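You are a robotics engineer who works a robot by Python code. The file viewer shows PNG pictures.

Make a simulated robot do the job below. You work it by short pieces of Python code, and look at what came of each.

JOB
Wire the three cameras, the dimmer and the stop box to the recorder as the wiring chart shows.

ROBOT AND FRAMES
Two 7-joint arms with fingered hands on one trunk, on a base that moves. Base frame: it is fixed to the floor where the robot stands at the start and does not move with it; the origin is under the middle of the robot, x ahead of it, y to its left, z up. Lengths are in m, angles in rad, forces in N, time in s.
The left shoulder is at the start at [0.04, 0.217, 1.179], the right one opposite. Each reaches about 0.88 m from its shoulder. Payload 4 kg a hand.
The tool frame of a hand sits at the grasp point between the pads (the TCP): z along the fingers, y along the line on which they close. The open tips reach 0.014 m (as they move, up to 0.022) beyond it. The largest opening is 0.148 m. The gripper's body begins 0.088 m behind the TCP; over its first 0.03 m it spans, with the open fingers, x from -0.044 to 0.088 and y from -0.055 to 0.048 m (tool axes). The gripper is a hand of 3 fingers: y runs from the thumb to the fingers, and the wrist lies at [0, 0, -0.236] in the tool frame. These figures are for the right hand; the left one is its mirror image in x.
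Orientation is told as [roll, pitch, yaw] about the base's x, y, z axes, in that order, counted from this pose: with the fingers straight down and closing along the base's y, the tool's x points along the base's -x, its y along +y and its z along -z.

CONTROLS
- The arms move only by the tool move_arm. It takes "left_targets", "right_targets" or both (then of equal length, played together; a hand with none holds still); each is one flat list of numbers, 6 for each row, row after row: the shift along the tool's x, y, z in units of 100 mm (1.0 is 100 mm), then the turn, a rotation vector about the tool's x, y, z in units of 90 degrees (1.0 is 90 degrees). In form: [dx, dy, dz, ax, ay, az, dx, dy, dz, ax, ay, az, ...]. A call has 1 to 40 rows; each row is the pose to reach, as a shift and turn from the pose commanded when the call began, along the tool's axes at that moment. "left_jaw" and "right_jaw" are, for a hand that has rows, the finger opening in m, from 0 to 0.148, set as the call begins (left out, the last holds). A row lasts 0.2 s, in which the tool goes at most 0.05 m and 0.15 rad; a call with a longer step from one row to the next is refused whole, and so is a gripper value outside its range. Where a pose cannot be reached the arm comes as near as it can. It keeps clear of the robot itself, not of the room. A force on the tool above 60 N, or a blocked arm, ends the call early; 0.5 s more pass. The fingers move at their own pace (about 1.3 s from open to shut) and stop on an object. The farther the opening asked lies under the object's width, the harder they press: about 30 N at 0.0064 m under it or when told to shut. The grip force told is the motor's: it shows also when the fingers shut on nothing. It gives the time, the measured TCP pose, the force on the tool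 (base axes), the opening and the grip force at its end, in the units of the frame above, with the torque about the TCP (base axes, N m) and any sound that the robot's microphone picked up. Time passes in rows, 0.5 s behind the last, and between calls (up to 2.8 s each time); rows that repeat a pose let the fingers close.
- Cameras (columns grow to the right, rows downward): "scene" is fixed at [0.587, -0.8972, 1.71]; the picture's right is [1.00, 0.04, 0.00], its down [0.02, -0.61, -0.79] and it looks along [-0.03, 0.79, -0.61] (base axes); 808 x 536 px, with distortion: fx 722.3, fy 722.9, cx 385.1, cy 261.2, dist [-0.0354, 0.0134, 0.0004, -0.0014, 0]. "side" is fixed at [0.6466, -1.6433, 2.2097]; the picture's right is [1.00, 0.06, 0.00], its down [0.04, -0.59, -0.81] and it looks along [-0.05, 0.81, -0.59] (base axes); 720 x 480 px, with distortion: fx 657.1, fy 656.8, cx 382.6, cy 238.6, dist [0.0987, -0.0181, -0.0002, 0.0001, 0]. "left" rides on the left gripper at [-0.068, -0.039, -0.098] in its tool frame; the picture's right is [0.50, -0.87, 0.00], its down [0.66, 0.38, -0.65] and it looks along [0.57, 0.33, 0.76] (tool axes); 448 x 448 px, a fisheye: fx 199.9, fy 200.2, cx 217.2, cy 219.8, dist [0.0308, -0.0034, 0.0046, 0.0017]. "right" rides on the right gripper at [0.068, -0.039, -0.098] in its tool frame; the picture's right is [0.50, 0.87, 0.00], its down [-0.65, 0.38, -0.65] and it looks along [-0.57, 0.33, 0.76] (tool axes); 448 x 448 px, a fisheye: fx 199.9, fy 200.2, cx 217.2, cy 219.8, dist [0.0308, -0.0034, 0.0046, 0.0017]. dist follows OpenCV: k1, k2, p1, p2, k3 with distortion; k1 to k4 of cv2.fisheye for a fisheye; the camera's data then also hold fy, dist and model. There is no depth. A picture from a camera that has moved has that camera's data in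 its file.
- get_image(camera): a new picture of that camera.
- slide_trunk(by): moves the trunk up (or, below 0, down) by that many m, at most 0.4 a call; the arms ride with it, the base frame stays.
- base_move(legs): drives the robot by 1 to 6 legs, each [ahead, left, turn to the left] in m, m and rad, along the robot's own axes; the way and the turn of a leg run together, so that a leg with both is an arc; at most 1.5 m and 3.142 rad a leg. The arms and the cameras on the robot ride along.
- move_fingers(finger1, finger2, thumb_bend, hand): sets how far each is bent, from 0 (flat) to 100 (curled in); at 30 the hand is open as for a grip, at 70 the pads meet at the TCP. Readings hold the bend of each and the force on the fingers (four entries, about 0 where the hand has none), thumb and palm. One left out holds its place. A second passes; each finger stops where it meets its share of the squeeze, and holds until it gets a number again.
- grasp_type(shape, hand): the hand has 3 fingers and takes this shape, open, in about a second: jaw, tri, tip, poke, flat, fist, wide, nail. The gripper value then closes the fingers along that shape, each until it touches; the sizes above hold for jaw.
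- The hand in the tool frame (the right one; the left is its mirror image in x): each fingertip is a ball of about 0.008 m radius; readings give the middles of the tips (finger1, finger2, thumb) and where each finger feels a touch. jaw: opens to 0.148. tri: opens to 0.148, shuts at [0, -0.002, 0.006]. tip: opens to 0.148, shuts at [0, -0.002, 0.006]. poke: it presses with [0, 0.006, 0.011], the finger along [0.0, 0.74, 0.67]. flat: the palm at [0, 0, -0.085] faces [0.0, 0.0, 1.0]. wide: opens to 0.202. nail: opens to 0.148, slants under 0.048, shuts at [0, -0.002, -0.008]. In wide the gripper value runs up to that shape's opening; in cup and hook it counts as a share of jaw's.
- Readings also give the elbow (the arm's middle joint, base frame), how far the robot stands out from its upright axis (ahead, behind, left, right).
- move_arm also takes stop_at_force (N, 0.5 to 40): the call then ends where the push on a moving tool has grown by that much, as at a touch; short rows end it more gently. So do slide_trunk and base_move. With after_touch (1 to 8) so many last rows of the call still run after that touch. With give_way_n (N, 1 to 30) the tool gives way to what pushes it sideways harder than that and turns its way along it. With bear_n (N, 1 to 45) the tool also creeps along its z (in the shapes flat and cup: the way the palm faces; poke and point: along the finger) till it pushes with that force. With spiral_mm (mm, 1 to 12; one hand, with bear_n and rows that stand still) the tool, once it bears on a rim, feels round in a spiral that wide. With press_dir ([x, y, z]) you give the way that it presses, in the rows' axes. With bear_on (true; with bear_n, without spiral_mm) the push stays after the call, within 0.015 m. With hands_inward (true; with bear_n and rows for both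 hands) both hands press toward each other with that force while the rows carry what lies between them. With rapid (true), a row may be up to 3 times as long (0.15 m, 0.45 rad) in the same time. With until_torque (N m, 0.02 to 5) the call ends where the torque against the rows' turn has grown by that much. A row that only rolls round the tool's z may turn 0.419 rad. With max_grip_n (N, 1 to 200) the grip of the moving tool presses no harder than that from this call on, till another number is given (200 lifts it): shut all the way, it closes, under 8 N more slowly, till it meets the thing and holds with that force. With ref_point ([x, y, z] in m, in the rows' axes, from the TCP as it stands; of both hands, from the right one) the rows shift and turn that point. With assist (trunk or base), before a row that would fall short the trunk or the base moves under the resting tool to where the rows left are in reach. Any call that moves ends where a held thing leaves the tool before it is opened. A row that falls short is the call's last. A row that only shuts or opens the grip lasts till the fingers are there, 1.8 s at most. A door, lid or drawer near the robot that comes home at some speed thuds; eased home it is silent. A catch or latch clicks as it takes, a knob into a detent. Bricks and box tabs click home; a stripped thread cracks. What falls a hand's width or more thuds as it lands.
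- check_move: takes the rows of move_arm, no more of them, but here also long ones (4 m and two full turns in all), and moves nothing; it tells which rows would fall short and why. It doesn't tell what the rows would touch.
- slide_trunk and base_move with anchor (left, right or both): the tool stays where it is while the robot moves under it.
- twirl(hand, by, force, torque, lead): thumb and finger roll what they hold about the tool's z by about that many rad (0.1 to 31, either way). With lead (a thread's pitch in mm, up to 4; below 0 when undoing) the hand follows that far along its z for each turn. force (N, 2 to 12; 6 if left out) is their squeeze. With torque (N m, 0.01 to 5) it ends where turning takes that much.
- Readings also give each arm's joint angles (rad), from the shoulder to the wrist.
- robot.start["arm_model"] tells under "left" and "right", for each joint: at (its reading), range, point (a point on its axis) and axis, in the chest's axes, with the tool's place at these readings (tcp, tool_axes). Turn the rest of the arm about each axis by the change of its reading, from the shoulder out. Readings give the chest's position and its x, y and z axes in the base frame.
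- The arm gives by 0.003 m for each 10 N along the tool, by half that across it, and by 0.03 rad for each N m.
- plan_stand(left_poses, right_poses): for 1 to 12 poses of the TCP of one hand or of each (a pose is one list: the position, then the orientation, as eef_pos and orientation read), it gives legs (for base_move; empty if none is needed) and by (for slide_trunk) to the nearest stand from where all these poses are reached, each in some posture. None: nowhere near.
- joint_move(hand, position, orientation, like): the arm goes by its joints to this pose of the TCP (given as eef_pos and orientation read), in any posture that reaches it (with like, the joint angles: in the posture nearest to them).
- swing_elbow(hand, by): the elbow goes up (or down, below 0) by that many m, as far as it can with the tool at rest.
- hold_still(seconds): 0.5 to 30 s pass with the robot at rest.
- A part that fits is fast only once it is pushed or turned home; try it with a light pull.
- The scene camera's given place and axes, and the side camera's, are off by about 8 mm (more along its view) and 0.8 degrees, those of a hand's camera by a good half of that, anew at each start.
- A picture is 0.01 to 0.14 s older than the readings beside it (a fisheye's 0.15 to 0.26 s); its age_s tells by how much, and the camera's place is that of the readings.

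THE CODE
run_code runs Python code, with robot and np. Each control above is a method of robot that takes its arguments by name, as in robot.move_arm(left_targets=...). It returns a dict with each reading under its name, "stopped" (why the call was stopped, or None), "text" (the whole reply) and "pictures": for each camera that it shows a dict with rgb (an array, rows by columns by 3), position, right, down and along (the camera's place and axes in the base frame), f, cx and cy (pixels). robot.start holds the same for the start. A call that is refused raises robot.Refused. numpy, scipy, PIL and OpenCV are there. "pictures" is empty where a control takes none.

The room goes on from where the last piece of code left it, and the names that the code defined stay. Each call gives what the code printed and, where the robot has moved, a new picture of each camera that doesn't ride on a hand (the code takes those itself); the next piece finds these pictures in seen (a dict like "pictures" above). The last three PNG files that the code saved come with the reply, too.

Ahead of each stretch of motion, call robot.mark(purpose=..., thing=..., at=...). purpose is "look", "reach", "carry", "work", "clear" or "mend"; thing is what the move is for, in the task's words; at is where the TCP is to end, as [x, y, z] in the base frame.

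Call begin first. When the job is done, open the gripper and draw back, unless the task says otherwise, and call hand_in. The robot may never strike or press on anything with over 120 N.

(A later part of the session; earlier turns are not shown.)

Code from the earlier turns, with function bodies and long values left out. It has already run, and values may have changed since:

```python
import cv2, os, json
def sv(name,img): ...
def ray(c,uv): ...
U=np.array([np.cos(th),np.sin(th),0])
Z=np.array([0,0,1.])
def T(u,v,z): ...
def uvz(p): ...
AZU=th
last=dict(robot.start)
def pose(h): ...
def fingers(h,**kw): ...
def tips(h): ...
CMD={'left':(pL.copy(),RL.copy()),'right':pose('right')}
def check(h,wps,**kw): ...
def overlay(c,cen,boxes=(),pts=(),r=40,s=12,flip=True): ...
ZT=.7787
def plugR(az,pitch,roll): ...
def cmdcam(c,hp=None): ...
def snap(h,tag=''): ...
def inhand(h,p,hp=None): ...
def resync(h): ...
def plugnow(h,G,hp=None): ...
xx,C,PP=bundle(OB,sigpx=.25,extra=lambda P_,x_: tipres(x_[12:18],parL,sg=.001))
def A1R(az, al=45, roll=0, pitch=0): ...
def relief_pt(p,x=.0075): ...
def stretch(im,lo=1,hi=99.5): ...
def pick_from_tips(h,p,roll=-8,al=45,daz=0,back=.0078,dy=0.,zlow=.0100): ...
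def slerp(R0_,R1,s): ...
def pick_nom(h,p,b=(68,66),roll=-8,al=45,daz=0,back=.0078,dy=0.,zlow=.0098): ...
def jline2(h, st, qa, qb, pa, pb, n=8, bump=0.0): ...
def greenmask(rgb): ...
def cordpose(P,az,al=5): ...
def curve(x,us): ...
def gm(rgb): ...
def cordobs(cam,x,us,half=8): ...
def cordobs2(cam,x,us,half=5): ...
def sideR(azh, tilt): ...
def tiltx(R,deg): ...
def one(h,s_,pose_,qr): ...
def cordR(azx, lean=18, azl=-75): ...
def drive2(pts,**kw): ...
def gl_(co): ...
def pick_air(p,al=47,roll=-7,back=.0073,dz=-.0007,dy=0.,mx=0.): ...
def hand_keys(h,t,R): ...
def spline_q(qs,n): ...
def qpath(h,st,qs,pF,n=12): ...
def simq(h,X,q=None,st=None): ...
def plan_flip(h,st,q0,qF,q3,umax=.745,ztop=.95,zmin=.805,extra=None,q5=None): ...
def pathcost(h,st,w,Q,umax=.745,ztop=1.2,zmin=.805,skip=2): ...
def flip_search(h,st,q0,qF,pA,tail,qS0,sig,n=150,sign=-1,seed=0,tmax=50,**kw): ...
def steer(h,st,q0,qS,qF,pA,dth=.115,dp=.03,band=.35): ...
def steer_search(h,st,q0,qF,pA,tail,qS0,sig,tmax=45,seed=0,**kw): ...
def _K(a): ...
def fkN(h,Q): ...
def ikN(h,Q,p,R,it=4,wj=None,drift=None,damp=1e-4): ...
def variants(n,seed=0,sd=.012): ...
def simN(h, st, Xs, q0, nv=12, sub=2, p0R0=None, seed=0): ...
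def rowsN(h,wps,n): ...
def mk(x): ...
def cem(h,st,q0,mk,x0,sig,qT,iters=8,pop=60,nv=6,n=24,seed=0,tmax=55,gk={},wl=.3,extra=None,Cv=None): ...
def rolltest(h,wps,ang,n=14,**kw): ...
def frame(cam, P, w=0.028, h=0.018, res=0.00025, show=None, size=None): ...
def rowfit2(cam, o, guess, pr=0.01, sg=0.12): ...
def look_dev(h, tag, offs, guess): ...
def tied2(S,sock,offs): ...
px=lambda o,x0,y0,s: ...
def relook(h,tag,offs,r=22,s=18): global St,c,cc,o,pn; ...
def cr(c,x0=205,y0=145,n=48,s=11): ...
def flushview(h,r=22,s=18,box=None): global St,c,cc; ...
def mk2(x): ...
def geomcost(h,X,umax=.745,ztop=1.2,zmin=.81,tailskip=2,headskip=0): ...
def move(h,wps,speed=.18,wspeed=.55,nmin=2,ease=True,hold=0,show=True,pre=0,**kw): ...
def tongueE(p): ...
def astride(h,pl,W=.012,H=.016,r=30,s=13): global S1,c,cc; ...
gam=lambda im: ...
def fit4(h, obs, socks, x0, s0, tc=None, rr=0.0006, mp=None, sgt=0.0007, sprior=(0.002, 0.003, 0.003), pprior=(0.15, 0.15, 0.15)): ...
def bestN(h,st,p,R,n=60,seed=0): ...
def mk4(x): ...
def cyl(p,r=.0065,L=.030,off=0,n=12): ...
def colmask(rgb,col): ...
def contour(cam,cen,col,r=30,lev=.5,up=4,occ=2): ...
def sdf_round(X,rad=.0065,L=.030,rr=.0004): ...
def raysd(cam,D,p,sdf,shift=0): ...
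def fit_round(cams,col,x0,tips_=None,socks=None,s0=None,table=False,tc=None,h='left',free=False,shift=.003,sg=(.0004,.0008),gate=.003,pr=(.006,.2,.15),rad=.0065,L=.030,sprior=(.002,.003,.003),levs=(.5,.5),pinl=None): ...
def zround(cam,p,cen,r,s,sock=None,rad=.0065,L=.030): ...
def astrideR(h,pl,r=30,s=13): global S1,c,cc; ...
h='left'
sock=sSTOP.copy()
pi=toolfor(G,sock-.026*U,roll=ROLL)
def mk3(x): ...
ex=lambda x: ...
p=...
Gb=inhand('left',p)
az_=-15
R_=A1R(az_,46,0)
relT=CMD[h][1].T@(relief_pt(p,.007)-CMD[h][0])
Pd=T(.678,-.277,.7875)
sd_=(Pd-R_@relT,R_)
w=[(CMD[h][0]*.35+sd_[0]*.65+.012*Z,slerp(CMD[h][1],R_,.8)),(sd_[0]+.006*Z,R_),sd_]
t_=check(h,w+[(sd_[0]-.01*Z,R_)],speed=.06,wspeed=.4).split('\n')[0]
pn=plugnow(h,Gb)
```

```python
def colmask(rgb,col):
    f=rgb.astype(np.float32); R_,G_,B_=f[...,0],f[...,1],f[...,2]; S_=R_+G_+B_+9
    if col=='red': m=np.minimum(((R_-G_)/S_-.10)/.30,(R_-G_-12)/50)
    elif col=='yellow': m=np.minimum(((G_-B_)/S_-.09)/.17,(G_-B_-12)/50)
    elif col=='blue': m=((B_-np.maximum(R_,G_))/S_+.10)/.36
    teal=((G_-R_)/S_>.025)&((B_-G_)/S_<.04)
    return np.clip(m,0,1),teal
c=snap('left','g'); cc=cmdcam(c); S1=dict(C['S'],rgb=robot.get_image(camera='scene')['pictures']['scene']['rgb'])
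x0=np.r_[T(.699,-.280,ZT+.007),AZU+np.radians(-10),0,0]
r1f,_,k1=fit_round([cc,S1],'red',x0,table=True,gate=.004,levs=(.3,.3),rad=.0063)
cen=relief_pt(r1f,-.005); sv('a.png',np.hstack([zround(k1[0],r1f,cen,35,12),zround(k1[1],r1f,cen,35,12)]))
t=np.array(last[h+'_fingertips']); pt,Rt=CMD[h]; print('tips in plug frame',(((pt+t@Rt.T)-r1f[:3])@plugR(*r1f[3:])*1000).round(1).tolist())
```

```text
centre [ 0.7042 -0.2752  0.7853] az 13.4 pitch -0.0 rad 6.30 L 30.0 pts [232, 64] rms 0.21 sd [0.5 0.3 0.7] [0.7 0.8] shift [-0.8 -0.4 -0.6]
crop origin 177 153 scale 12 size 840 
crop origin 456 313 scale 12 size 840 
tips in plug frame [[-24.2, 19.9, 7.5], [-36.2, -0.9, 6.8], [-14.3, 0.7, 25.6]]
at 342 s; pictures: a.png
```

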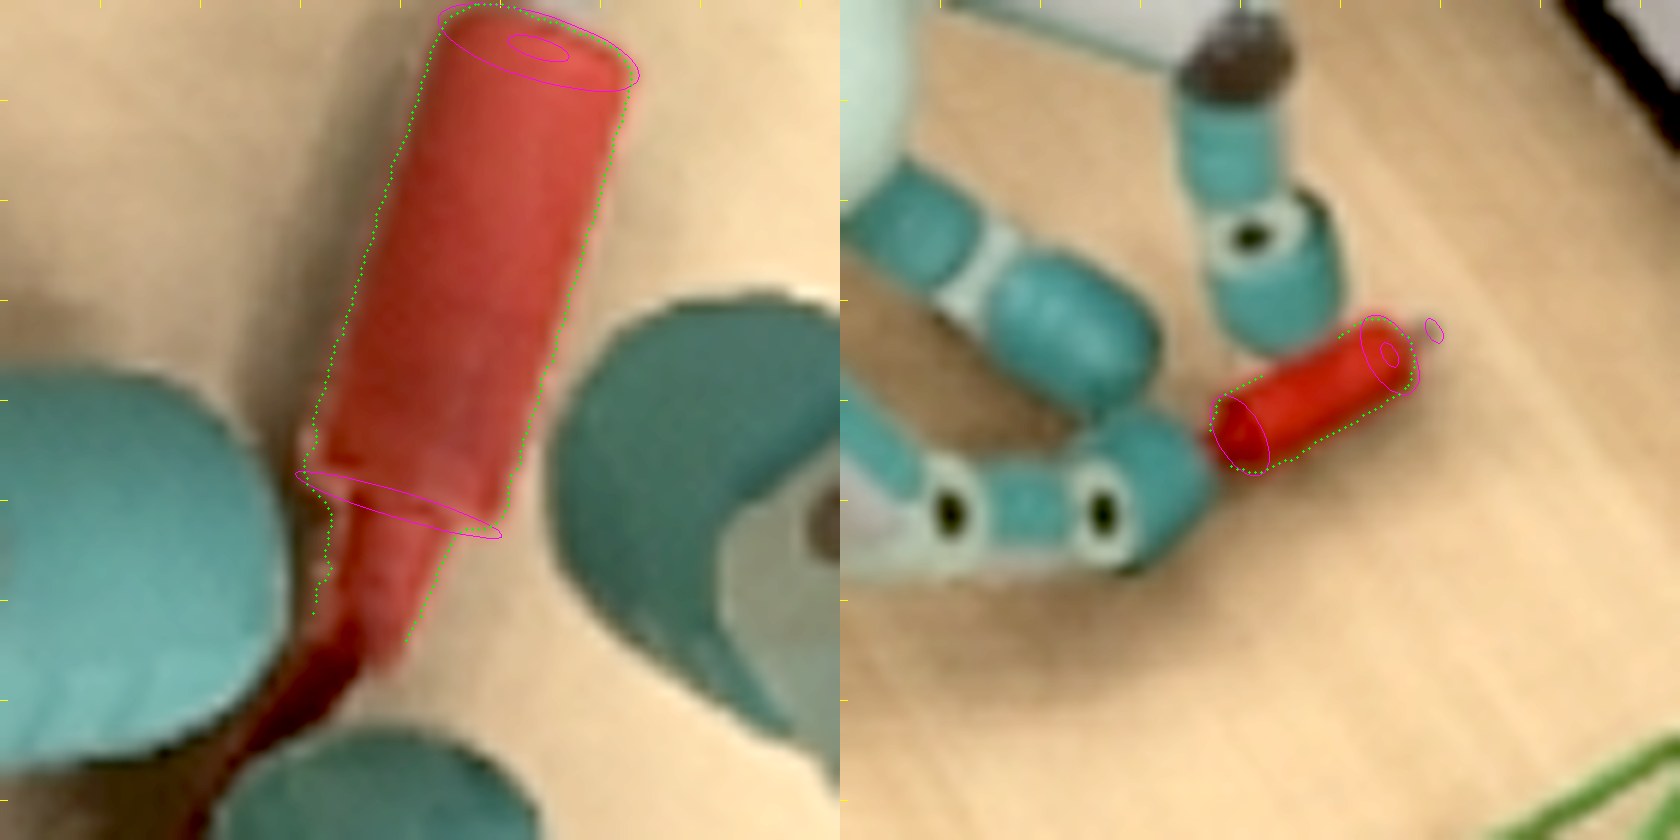

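```python
pk=pick_from_tips('left',r1f,roll=0,al=45,daz=-2,back=.0072,zlow=.0070); print(uvz(pk[0]),uvz(pk[0]-CMD['left'][0]))
up=(CMD[h][0]*.6+pk[0]*.4+.007*Z,slerp(CMD[h][1],pk[1],.45))
w=[up,(pk[0]+.011*Z,pk[1]),pk]; t_=check(h,w,speed=.03,wspeed=.4).split('\n')[0]; print(t_)
if t_.startswith('every'):
    r=move(h,w,speed=.025,wspeed=.4,hold=3,max_grip_n=17); tips(h); print(last['left_fingertips'])
```

```text
[ 0.6828 -0.2799  0.7952] [ 0.0101 -0.0074 -0.0064]
every row is in reach
t 344.9 left uvz [ 0.6835 -0.2784  0.7973] F [ 0.4 -0.1  4.1] w 0.0147 gf 3.0 q [ 1.12 -0.2  -1.56  1.    0.9  -1.78 -0.88]
  rows 11 err mm [0.7 1.5 2.1] rot [-0.002 -0.002  0.001]
bend [67.0, 67.0, 63.0] rho [0.0126 0.0134 0.0193] z [0.0055 0.0057 0.0066] ff [2.5, 3.0, 0.1, 0.1, 0.0, 0.0] w 0.0147 gf 3.0 {'left_touch': [[-0.0088, 0.0119, 0.0128], [0.0079, 0.0108, 0.016], None]}
[[-0.0106, 0.0068, 0.0055], [0.0116, 0.0067, 0.0057], [0.0006, -0.0193, 0.0066]]
at 345 s; pictures: scene, side
```

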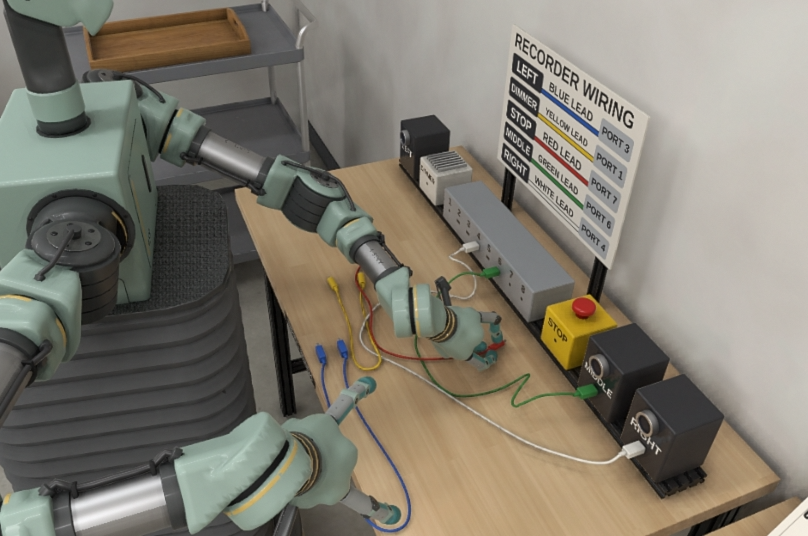

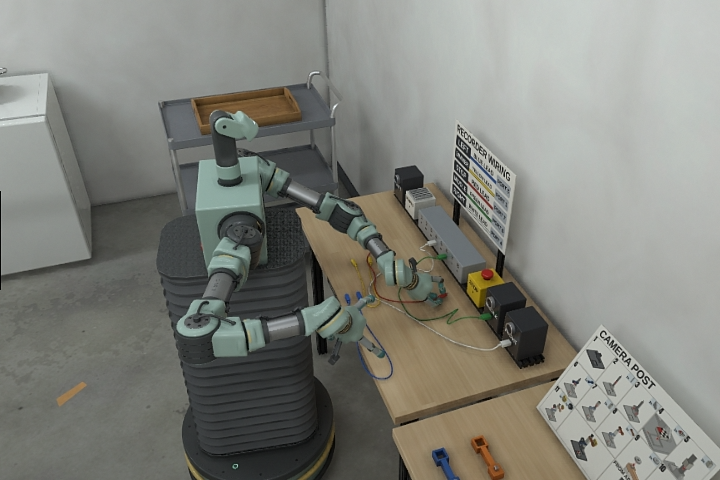

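```python
astrideR('left',r1f,r=35,s=12)
```

```text
tips in plug frame (measured) [[-21.5, 12.3, 3.2], [-22.0, -9.9, 3.2], [-2.6, 0.5, 21.0]]
crop origin 174 165 scale 12 size 840 
crop origin 456 312 scale 12 size 840
at 345 s; pictures: a.png
```

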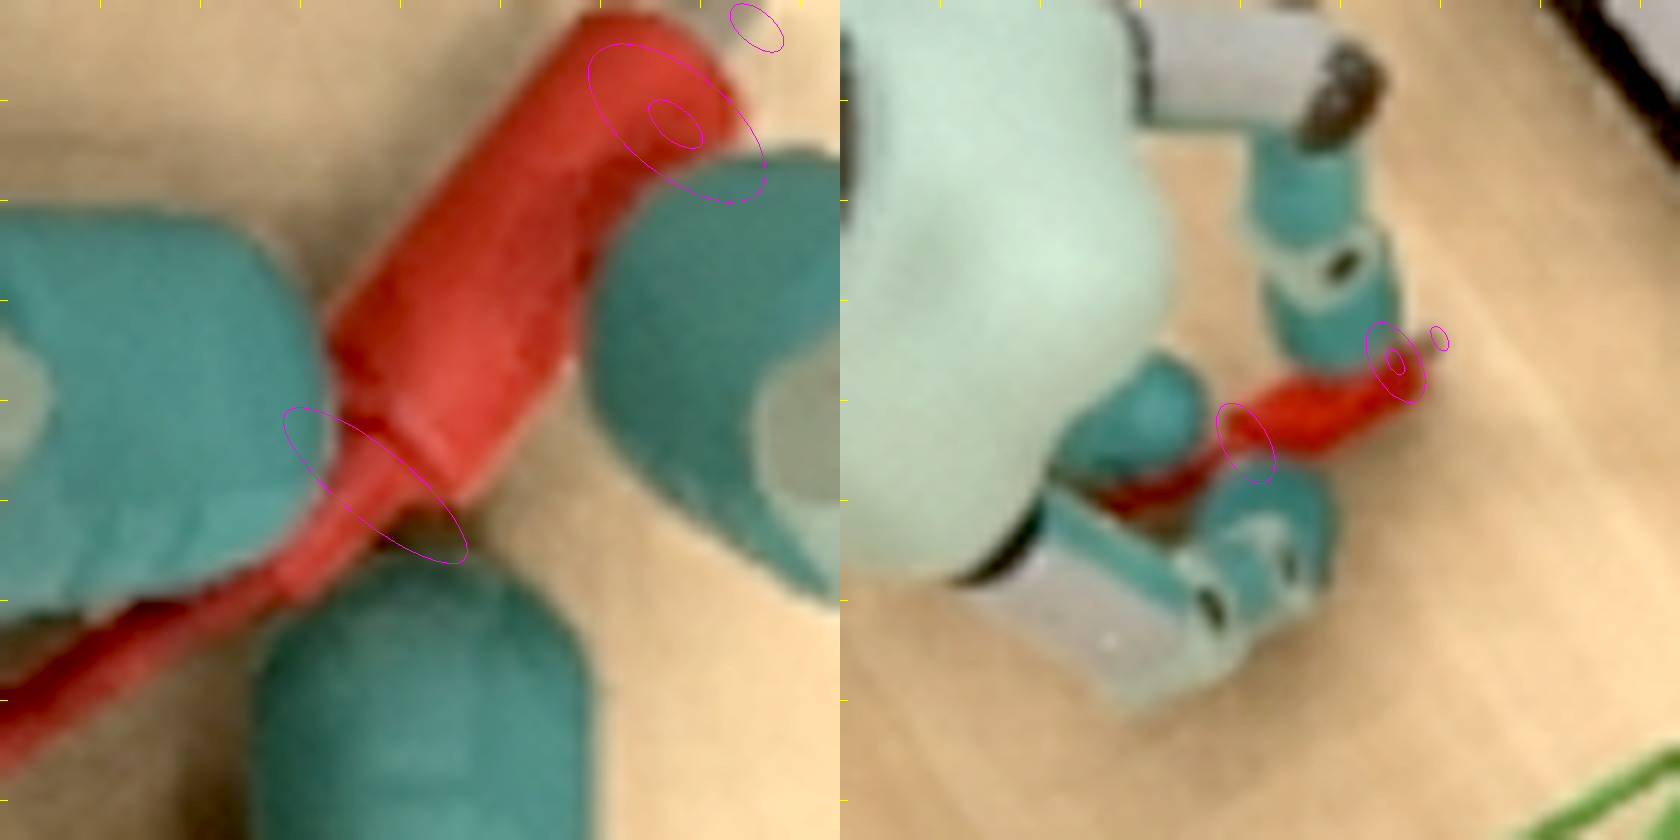

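```python
def offs(h):
    t=np.array(last[h+'_fingertips'])[:2]; tc=last[h+'_touch'][:2]
    if None in tc: print('touch',tc); return
    d=(np.mean(tc,0)-t.mean(0))*1000; print('tips',(t*1000).round(1).tolist(),'touch-centre',d.round(1),'below axis %.1f'%(d[1]*.72+d[2]*.69),'F',uvz(last[h+'_contact_force']).round(1))
fingers('left',finger1=72,finger2=72); offs('left')
```

```text
bend [68.0, 70.0, 63.0] rho [0.0112 0.0074 0.0193] z [0.0069 0.0066 0.0066] ff [3.2, 2.2, 0.1, 0.0, 0.0, 0.0] w 0.0105 gf 2.7 {'left_touch': [[-0.005, 0.0041, 0.0126], [0.0007, 0.0038, 0.0079], None]}
tips [[-10.3, 4.5, 6.9], [7.0, 2.4, 6.6]] touch-centre [-0.5  0.5  3.5] below axis 2.8 F [ 0.5 -0.8  1. ]
at 346 s; pictures: scene, side
```

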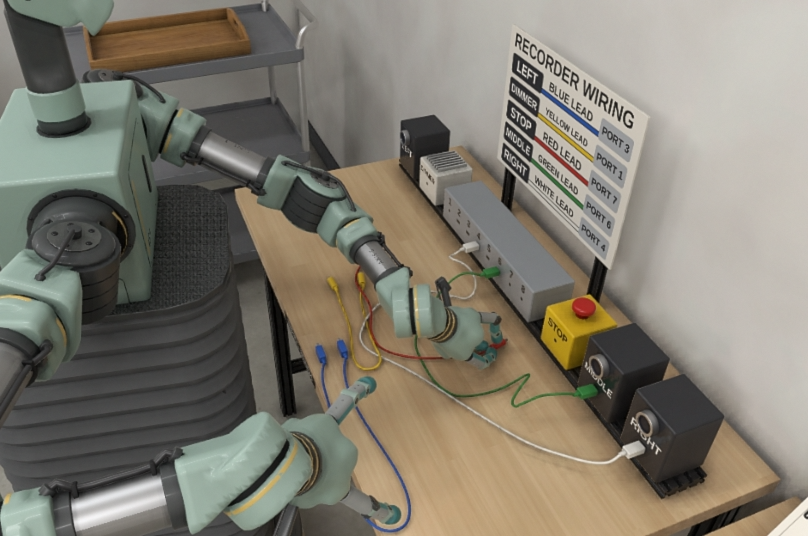

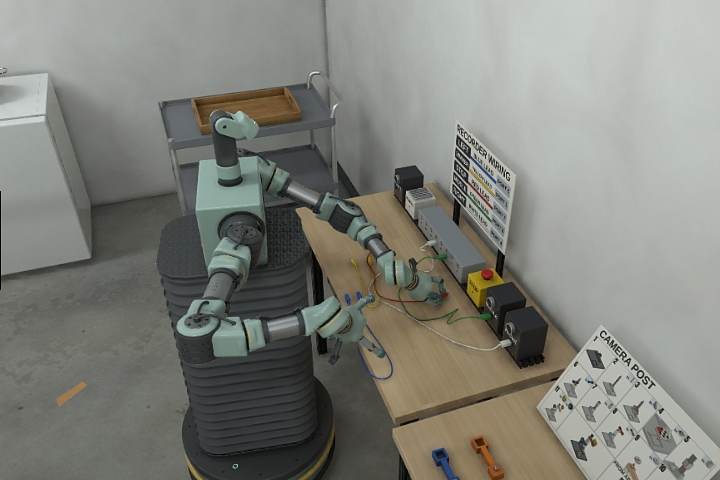

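```python
astrideR('left',r1f,r=35,s=12)
```

```text
tips in plug frame (measured) [[-18.5, 10.2, 2.8], [-17.9, -7.2, 4.5], [-2.3, -1.3, 19.8]]
crop origin 174 165 scale 12 size 840 
crop origin 456 312 scale 12 size 840
at 346 s; pictures: a.png
```

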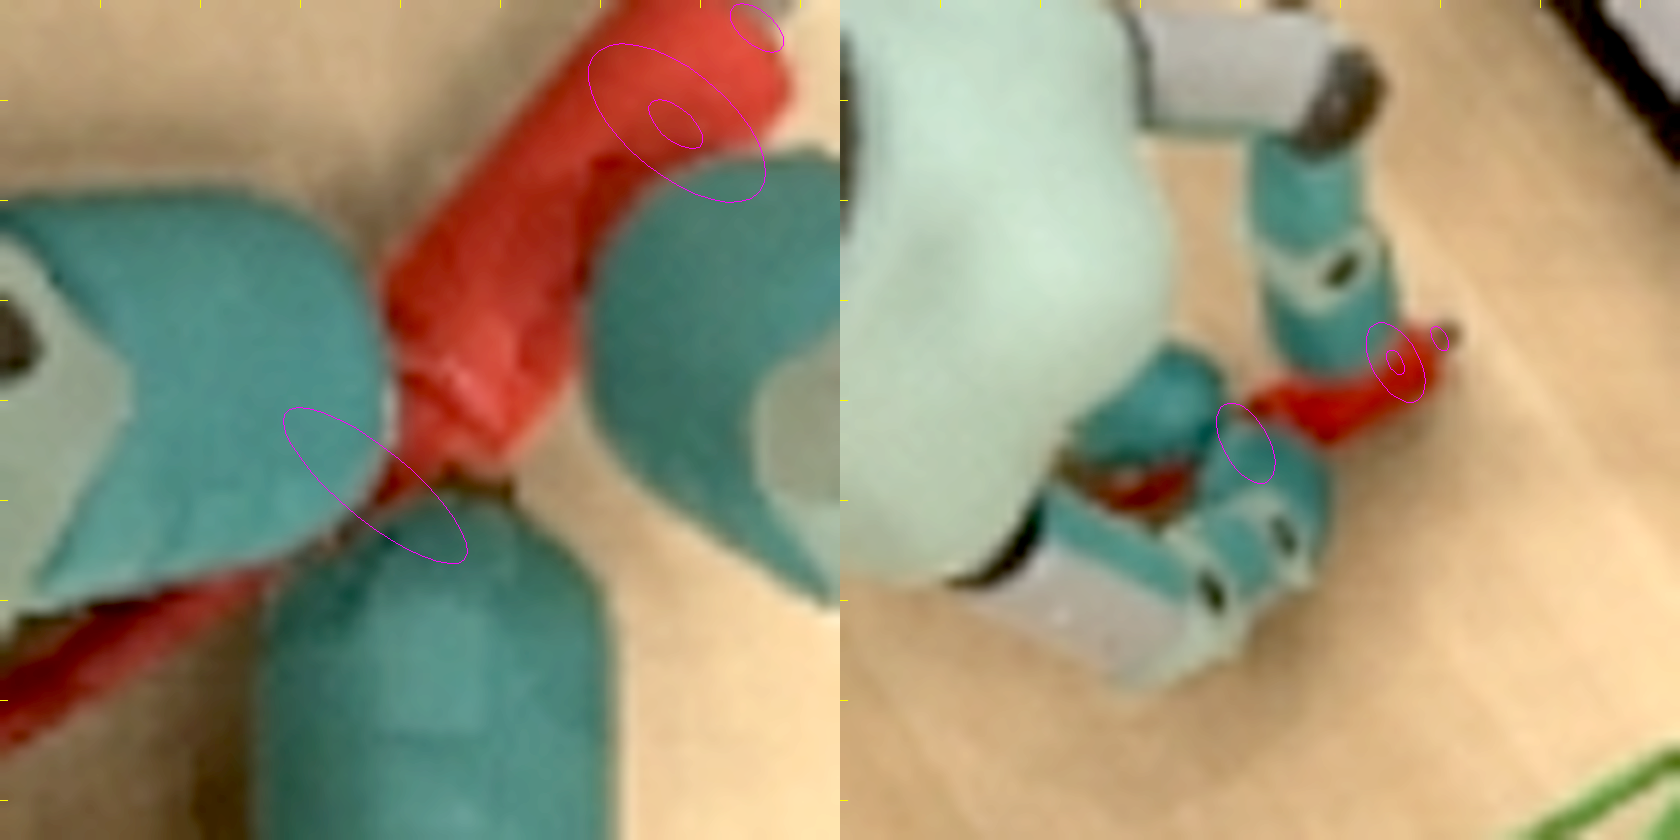

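```python
r=move(h,[(CMD[h][0]-.001*Z,CMD[h][1])],speed=.01,max_grip_n=21,show=False); offs('left'); print(last['left_finger forces'])
fingers('left',finger1=72,finger2=71); offs('left')
```

```text
tips [[-11.6, 2.4, 6.6], [6.6, -0.1, 4.8]] touch-centre [-0.1  3.2  4.9] below axis 5.7 F [ 0.  -0.2  3.1]
[5.5, 2.5, 0.1, 0.0, 0.0, 0.0]
bend [71.0, 69.0, 63.0] rho [0.0064 0.0106 0.0193] z [0.0047 0.0069 0.0066] ff [8.0, 10.8, 0.0, 0.0, 0.1, 0.1] w 0.0086 gf 9.4 {'left_touch': [[-0.0002, 0.0062, 0.0127], [0.0045, 0.0053, 0.0115], None]}
tips [[-5.5, 3.3, 4.7], [9.6, 4.4, 6.9]] touch-centre [0.1 1.9 6.3] below axis 5.7 F [-0.3 -1.4  4.8]
at 348 s; pictures: scene, side
```

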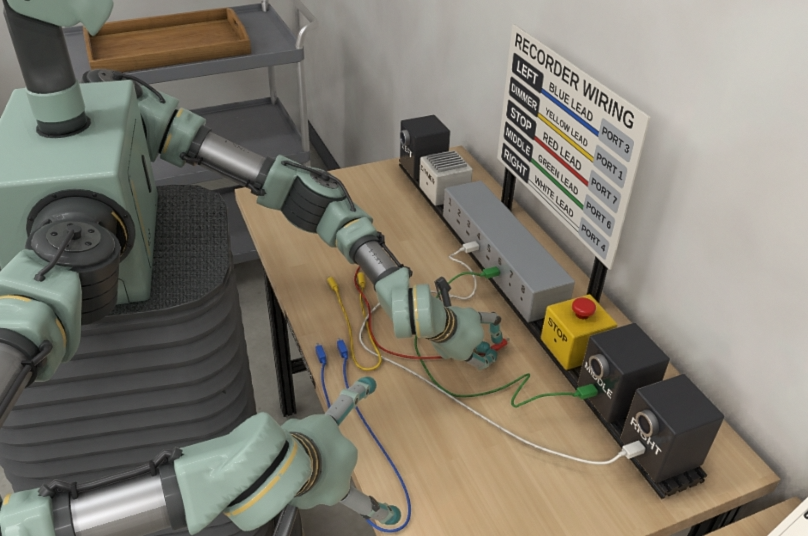

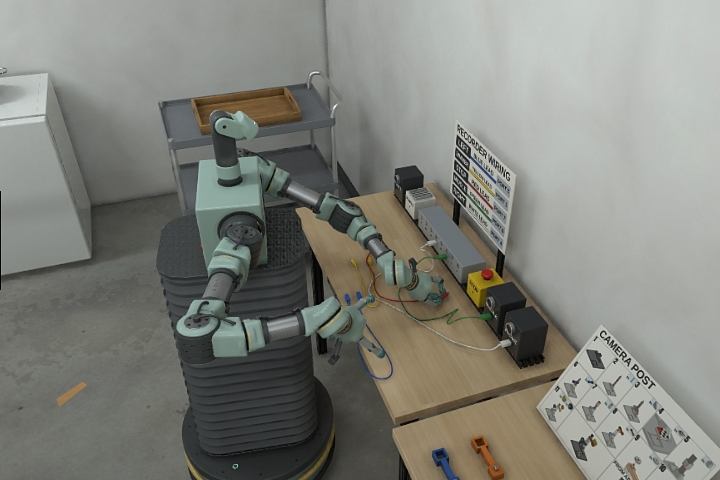

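```python
astrideR('left',r1f,r=35,s=12)
```

```text
tips in plug frame (measured) [[-21.0, 6.6, 5.8], [-20.8, -8.5, 3.5], [-3.9, -0.1, 20.4]]
crop origin 175 165 scale 12 size 840 
crop origin 456 312 scale 12 size 840
at 348 s; pictures: a.png
```

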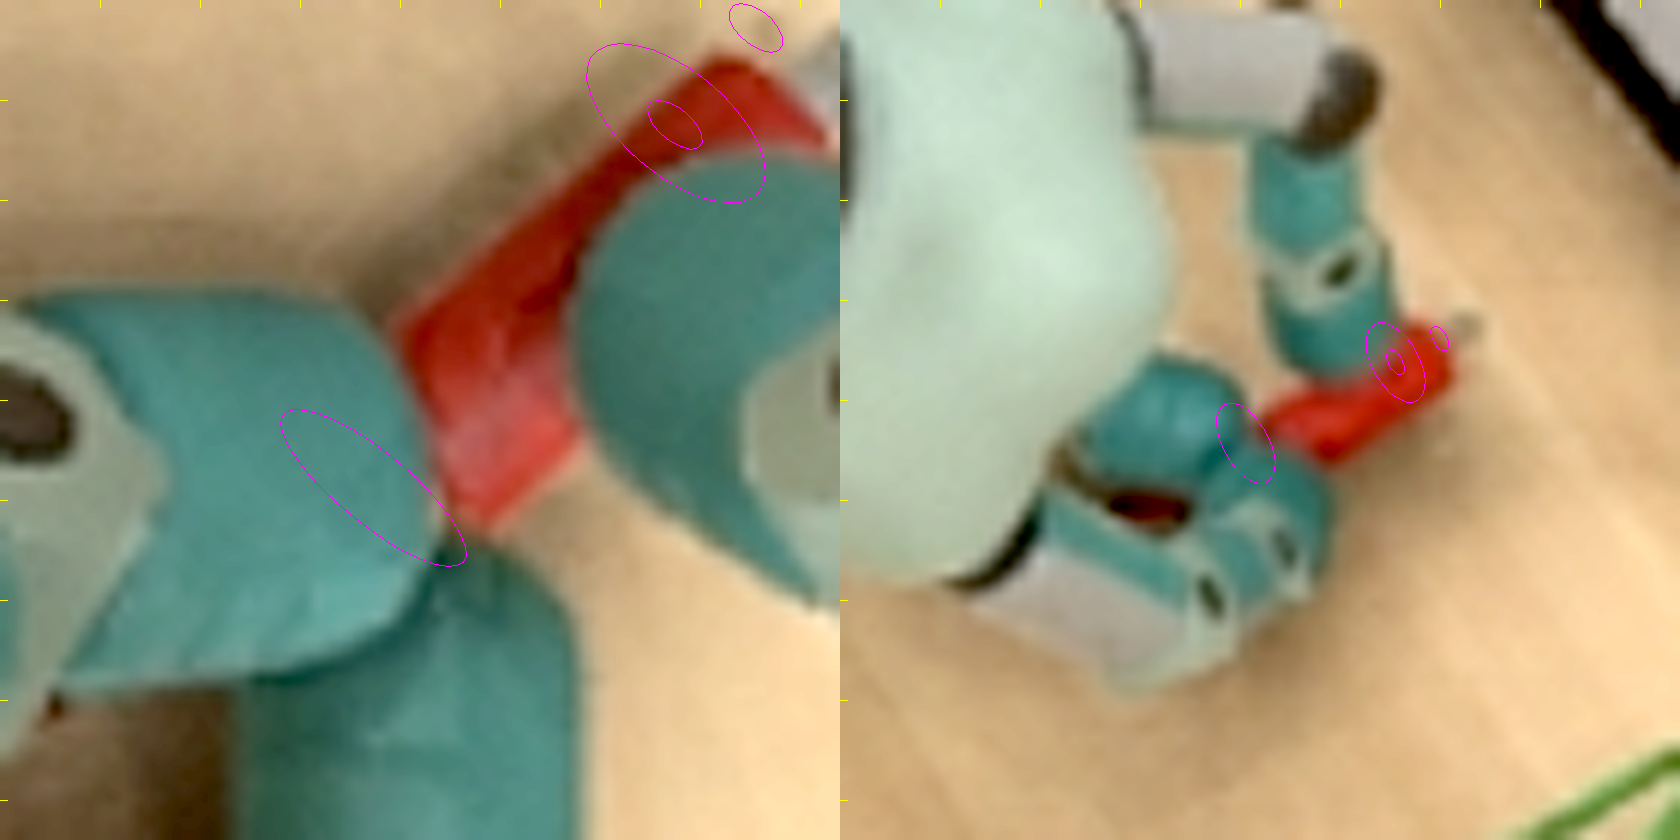

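```python
robot.mark(purpose='carry',thing='red plug to the STOP box socket',at=[float(a) for a in pi[0]])
R1=plugR(AZU+np.radians(3),0,np.radians(-25))@plugR(AZU+np.radians(11),0,0).T@CMD[h][1]
w=[(CMD[h][0]+.012*Z,CMD[h][1]),(T(.692,-.325,.840),R1)]
r=move(h,w,speed=.06,wspeed=.4,hold=3); tips(h); offs(h)
```

```text
t 349.0 left uvz [ 0.6849 -0.2815  0.8158] F [-0.3  0.7  0.5] w 0.0057 gf 0.1 q [ 1.13 -0.18 -1.53  1.06  0.92 -1.82 -0.87]
STOPPED: stopped in row 5 (left hand): the held thing left the tool; the commanded pose is now the measured one
  rows 10 err mm [ -7.1  43.5 -24.2] rot [0.356 0.209 0.129]
bend [73.0, 70.0, 63.0] rho [0.0031 0.0136 0.0193] z [0.0022 0.0068 0.0066] ff [0.0, 0.0, 0.0, 0.0, 0.0, 0.0] w 0.0057 gf 0.1 {'left_touch': [[-0.0002, 0.0062, 0.0127], [0.0045, 0.0053, 0.0115], None]}
tips [[-3.0, 0.7, 2.2], [-0.6, 13.6, 6.8]] touch-centre [ 4.  -1.4  7.6] below axis 4.2 F [-0.3  0.7  0.5]
at 349 s; pictures: scene, side
```

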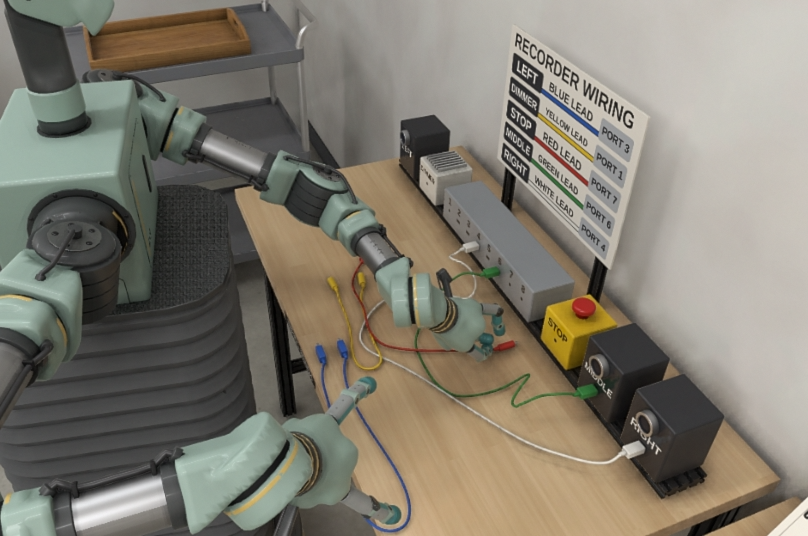

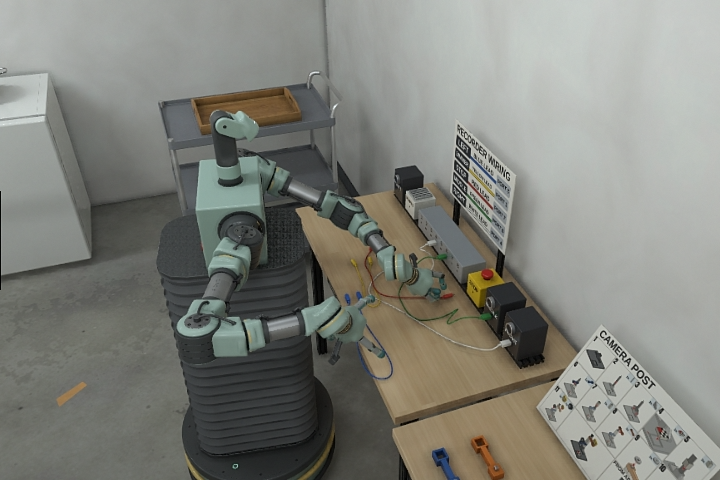

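```python
c=snap('left','stopB'); cc=cmdcam(c); S1=dict(C['S'],rgb=robot.get_image(camera='scene')['pictures']['scene']['rgb'])
pn=plugnow('left',Gb); cen=pn[:3]+.02*U
sv('a.png',np.hstack([zround(cc,pn,cen,42,10,sock),zround(S1,pn,cen,28,15,sock)]))
```

```text
crop origin 198 131 scale 10 size 840 
crop origin 484 307 scale 15 size 840
at 349 s; pictures: a.png
```

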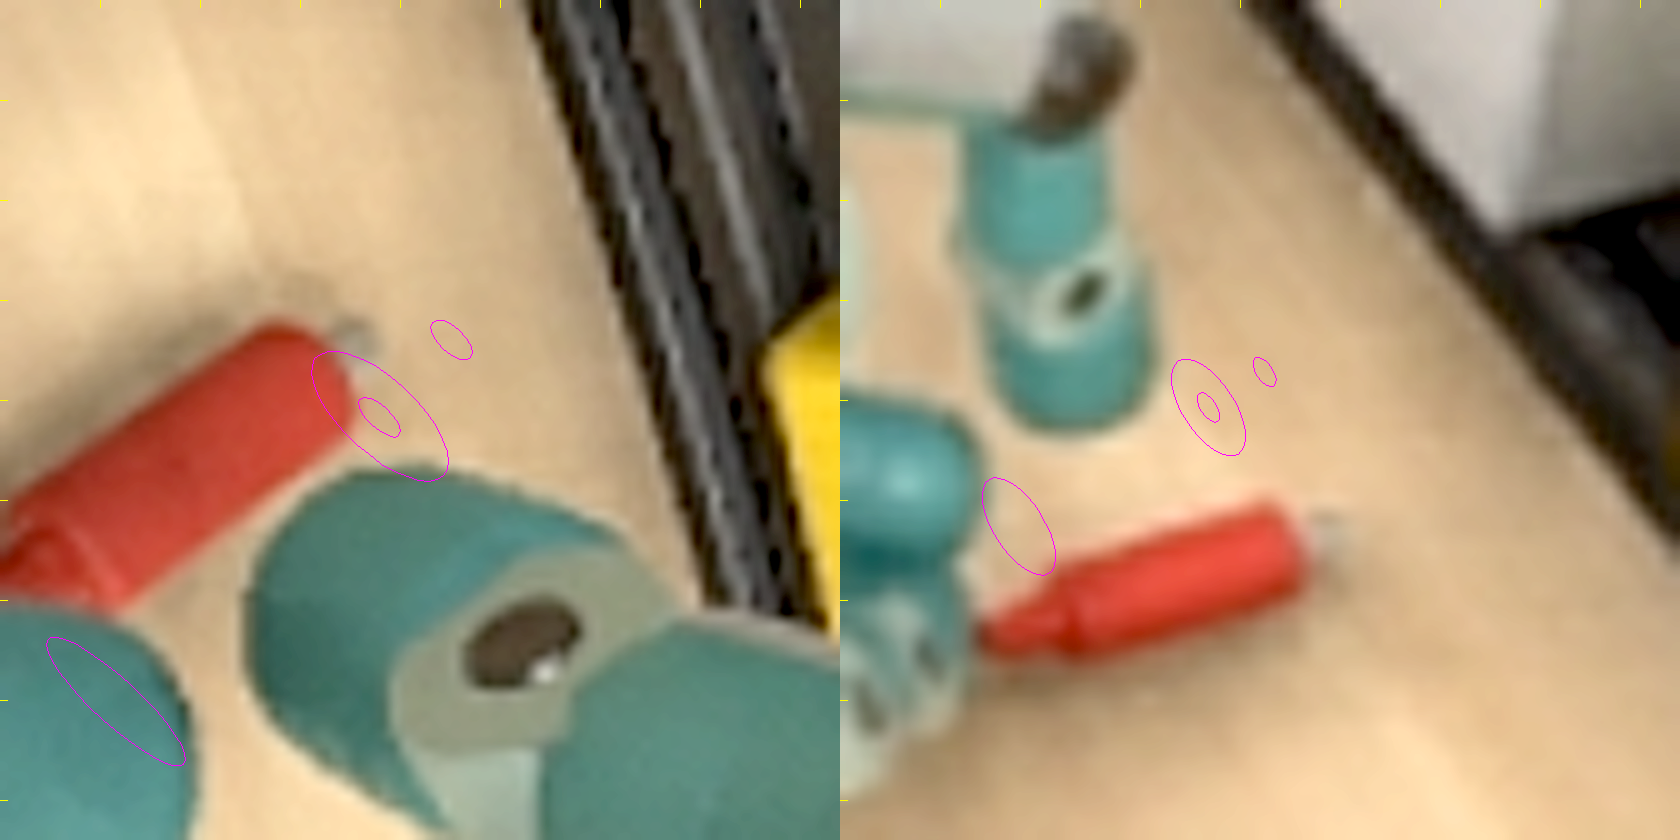

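```python
CMD[h]=pose(h); resync(h)
robot.mark(purpose='mend',thing='grip the red plug anew by its body',at=[float(a) for a in T(.707,-.285,.798)])
fingers('left',finger1=66,finger2=66,thumb_bend=62); print(last['left_fingertips'])
c=snap('left','g'); cc=cmdcam(c); S1=dict(C['S'],rgb=robot.get_image(camera='scene')['pictures']['scene']['rgb'])
def ontable(cam,uv,z=.0063):
    d=ray(cam,np.array(uv,float))[0]; return cam['position']+d*(ZT+.001+z-cam['position'][2])/d[2]
a=ontable(S1,(484+225/15,307+610/15)); b=ontable(S1,(484+450/15,307+550/15)); print(uvz(a),uvz(b))
x0=np.r_[(a+b)/2,np.arctan2(*(b-a)[1::-1]),0,0]
r1f,_,k1=fit_round([cc,S1],'red',x0,table=True,gate=.004,levs=(.3,.3),rad=.0063)
cen=relief_pt(r1f,-.010); sv('a.png',np.hstack([zround(k1[0],r1f,cen,35,12),zround(k1[1],r1f,cen,35,12)]))
```

```text
bend [66.0, 66.0, 62.0] rho [0.0149 0.0156 0.023 ] z [0.0057 0.005  0.0057] ff [0.0, 0.0, 0.0, 0.0, 0.0, 0.1] w 0.0182 gf 0.1 {'left_touch': [[-0.0002, 0.0062, 0.0127], [0.0045, 0.0053, 0.0115], None]}
[[-0.0131, 0.0071, 0.0057], [0.013, 0.0087, 0.005], [0.0002, -0.023, 0.0057]]
[ 0.7064 -0.2838  0.786 ] [ 0.7366 -0.2847  0.786 ]
centre [ 0.7228 -0.2808  0.7852] az 0.3 pitch 0.1 rad 6.30 L 30.0 pts [163, 70] rms 0.16 sd [0.7 0.2 0.8] [0.6 0.8] shift [-0.8 -1.3 -1.6]
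crop origin 178 147 scale 12 size 840 
crop origin 468 311 scale 12 size 840
at 350 s; pictures: scene, side, a.png
```

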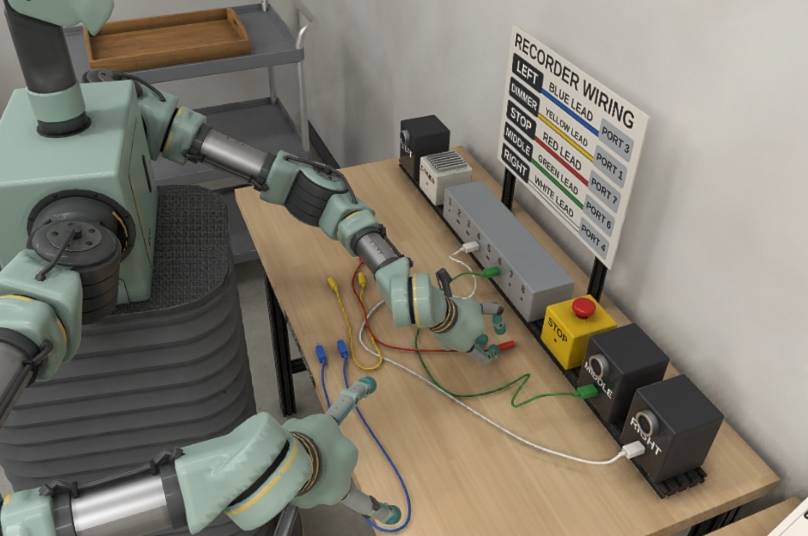

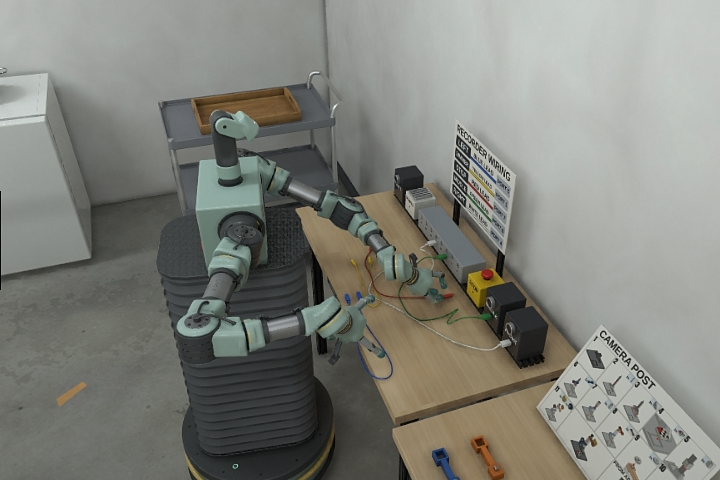

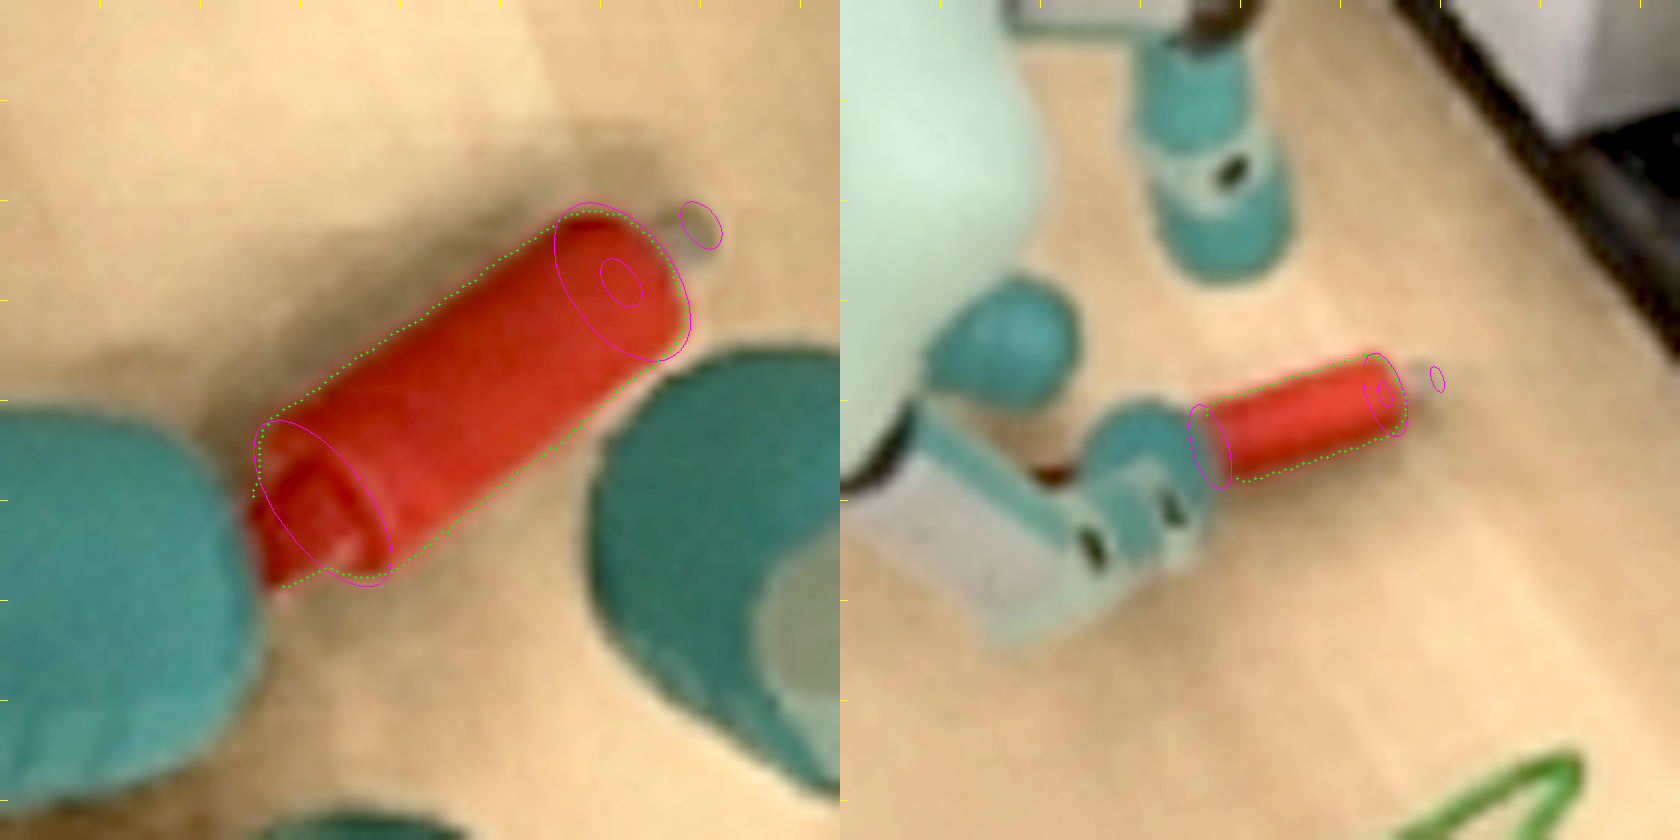

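```python
fingers('left',thumb_bend=8); print(last['left_fingertips'])
th=np.array(last['left_fingertips'][2]); R_=A1R(0,45,0); print('thumb tip rel. TCP, unrolled',uvz(R_@th))
```

```text
bend [66.0, 66.0, 36.0] rho [0.0149 0.0155 0.0876] z [0.0057 0.0057 0.0003] ff [0.0, 0.1, 0.0, 0.0, 0.0, 0.1] w 0.0809 gf 0.0 {'left_touch': [[-0.0002, 0.0062, 0.0127], [0.0045, 0.0053, 0.0115], None]}
[[-0.0131, 0.0071, 0.0057], [0.0132, 0.0082, 0.0057], [-0.0002, -0.0876, 0.0003]]
thumb tip rel. TCP, unrolled [0.0622 0.0002 0.0617]
at 351 s; pictures: scene, side
```

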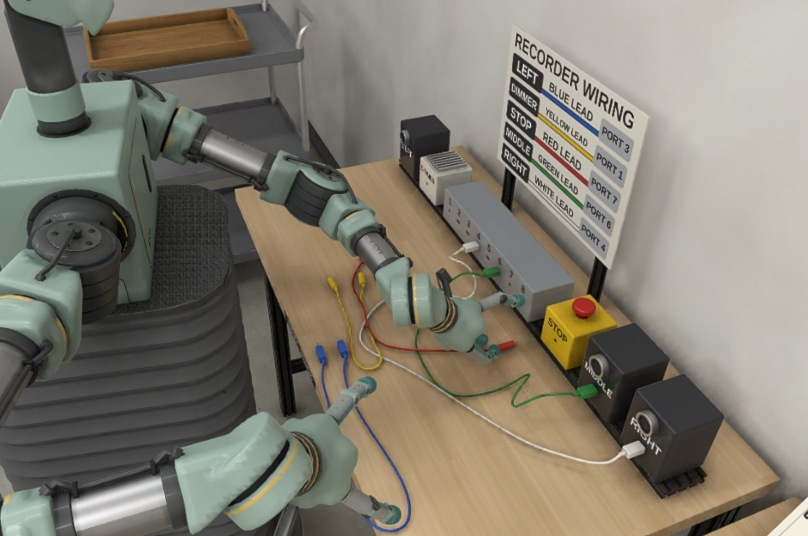

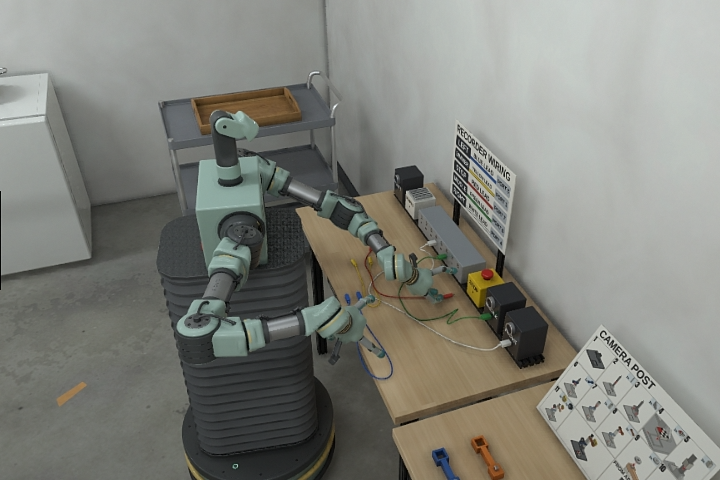

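```python
g_=robot.get_image(camera='scene'); print({k:v for k,v in g_.items() if k not in('pictures',)})
S1=dict(C['S'],rgb=g_['pictures']['scene']['rgb']); c=snap('left','t')
P=CMD[h][0]+CMD[h][1]@th
sv('a.png',np.hstack([stretch(overlay(S1,P,[],[P],r=60,s=7,flip=False)),cv2.resize(c['rgb'],(840,840))]))
```

```text
{'stopped': None, 'text': 'taken', 'taken': ''}
crop origin 460 239 scale 7 size 840
at 351 s; pictures: a.png
```

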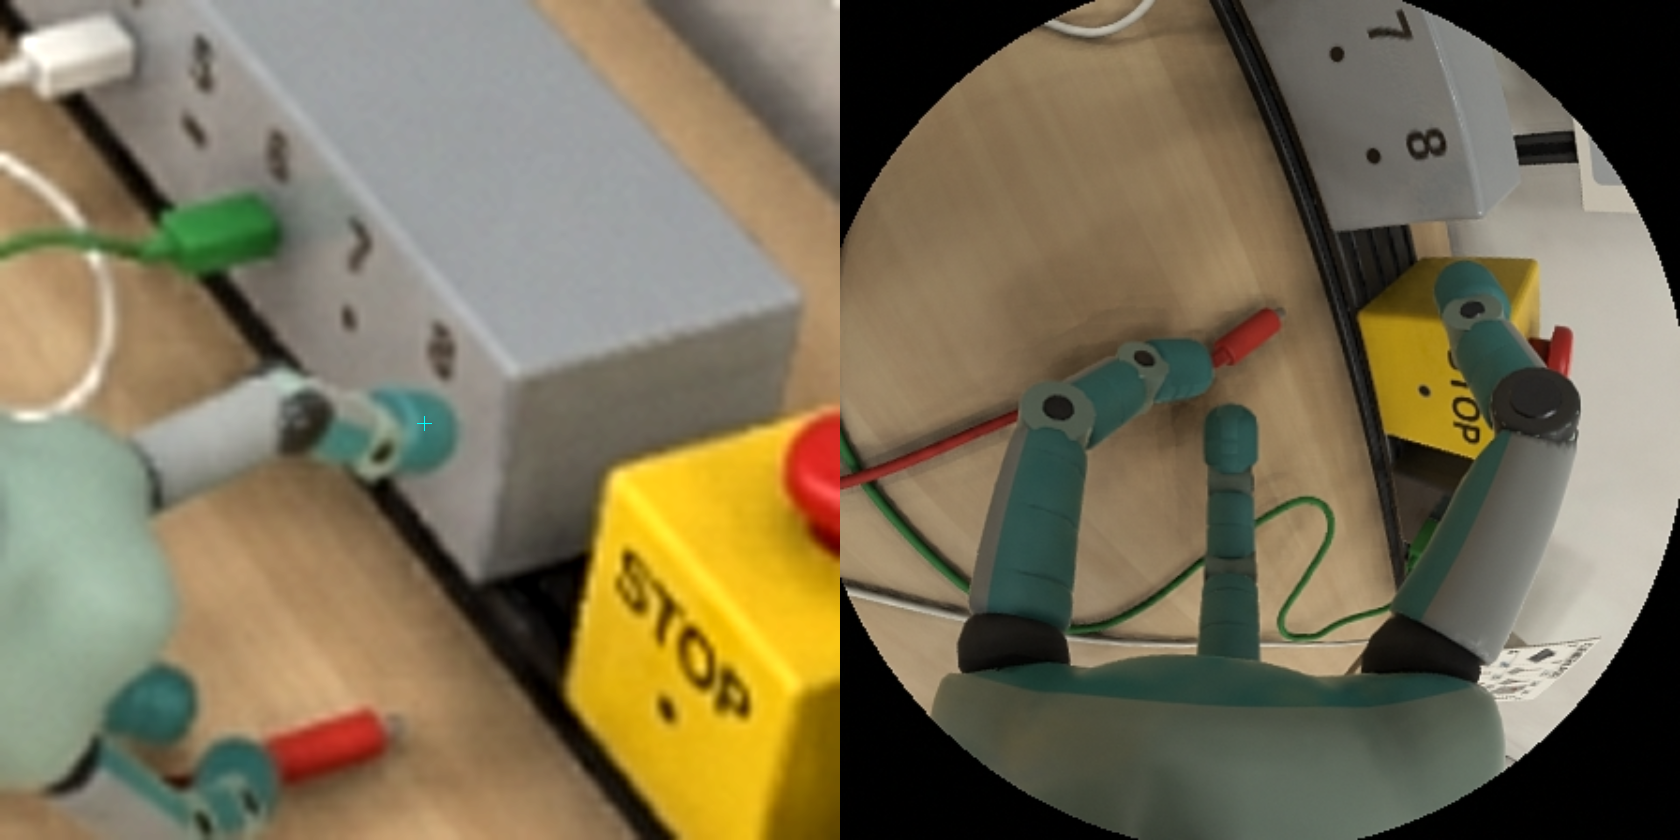

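```python
fingers('left',thumb_bend=0); print(last['left_fingertips'])
th=np.array(last['left_fingertips'][2]); print('thumb tip rel. TCP, unrolled',uvz(R_@th))
```

```text
bend [66.0, 66.0, 12.0] rho [0.0149 0.0155 0.1154] z [ 0.0057  0.0057 -0.015 ] ff [0.1, 0.0, 0.1, 0.0, 0.1, 0.0] w 0.1098 gf 0.1 {'left_touch': [[-0.0002, 0.0062, 0.0127], [0.0045, 0.0053, 0.0115], None]}
[[-0.0131, 0.0071, 0.0057], [0.0132, 0.0082, 0.0057], [0.0001, -0.1154, -0.015]]
thumb tip rel. TCP, unrolled [ 0.071  -0.0001  0.0922]
at 353 s; pictures: scene, side
```

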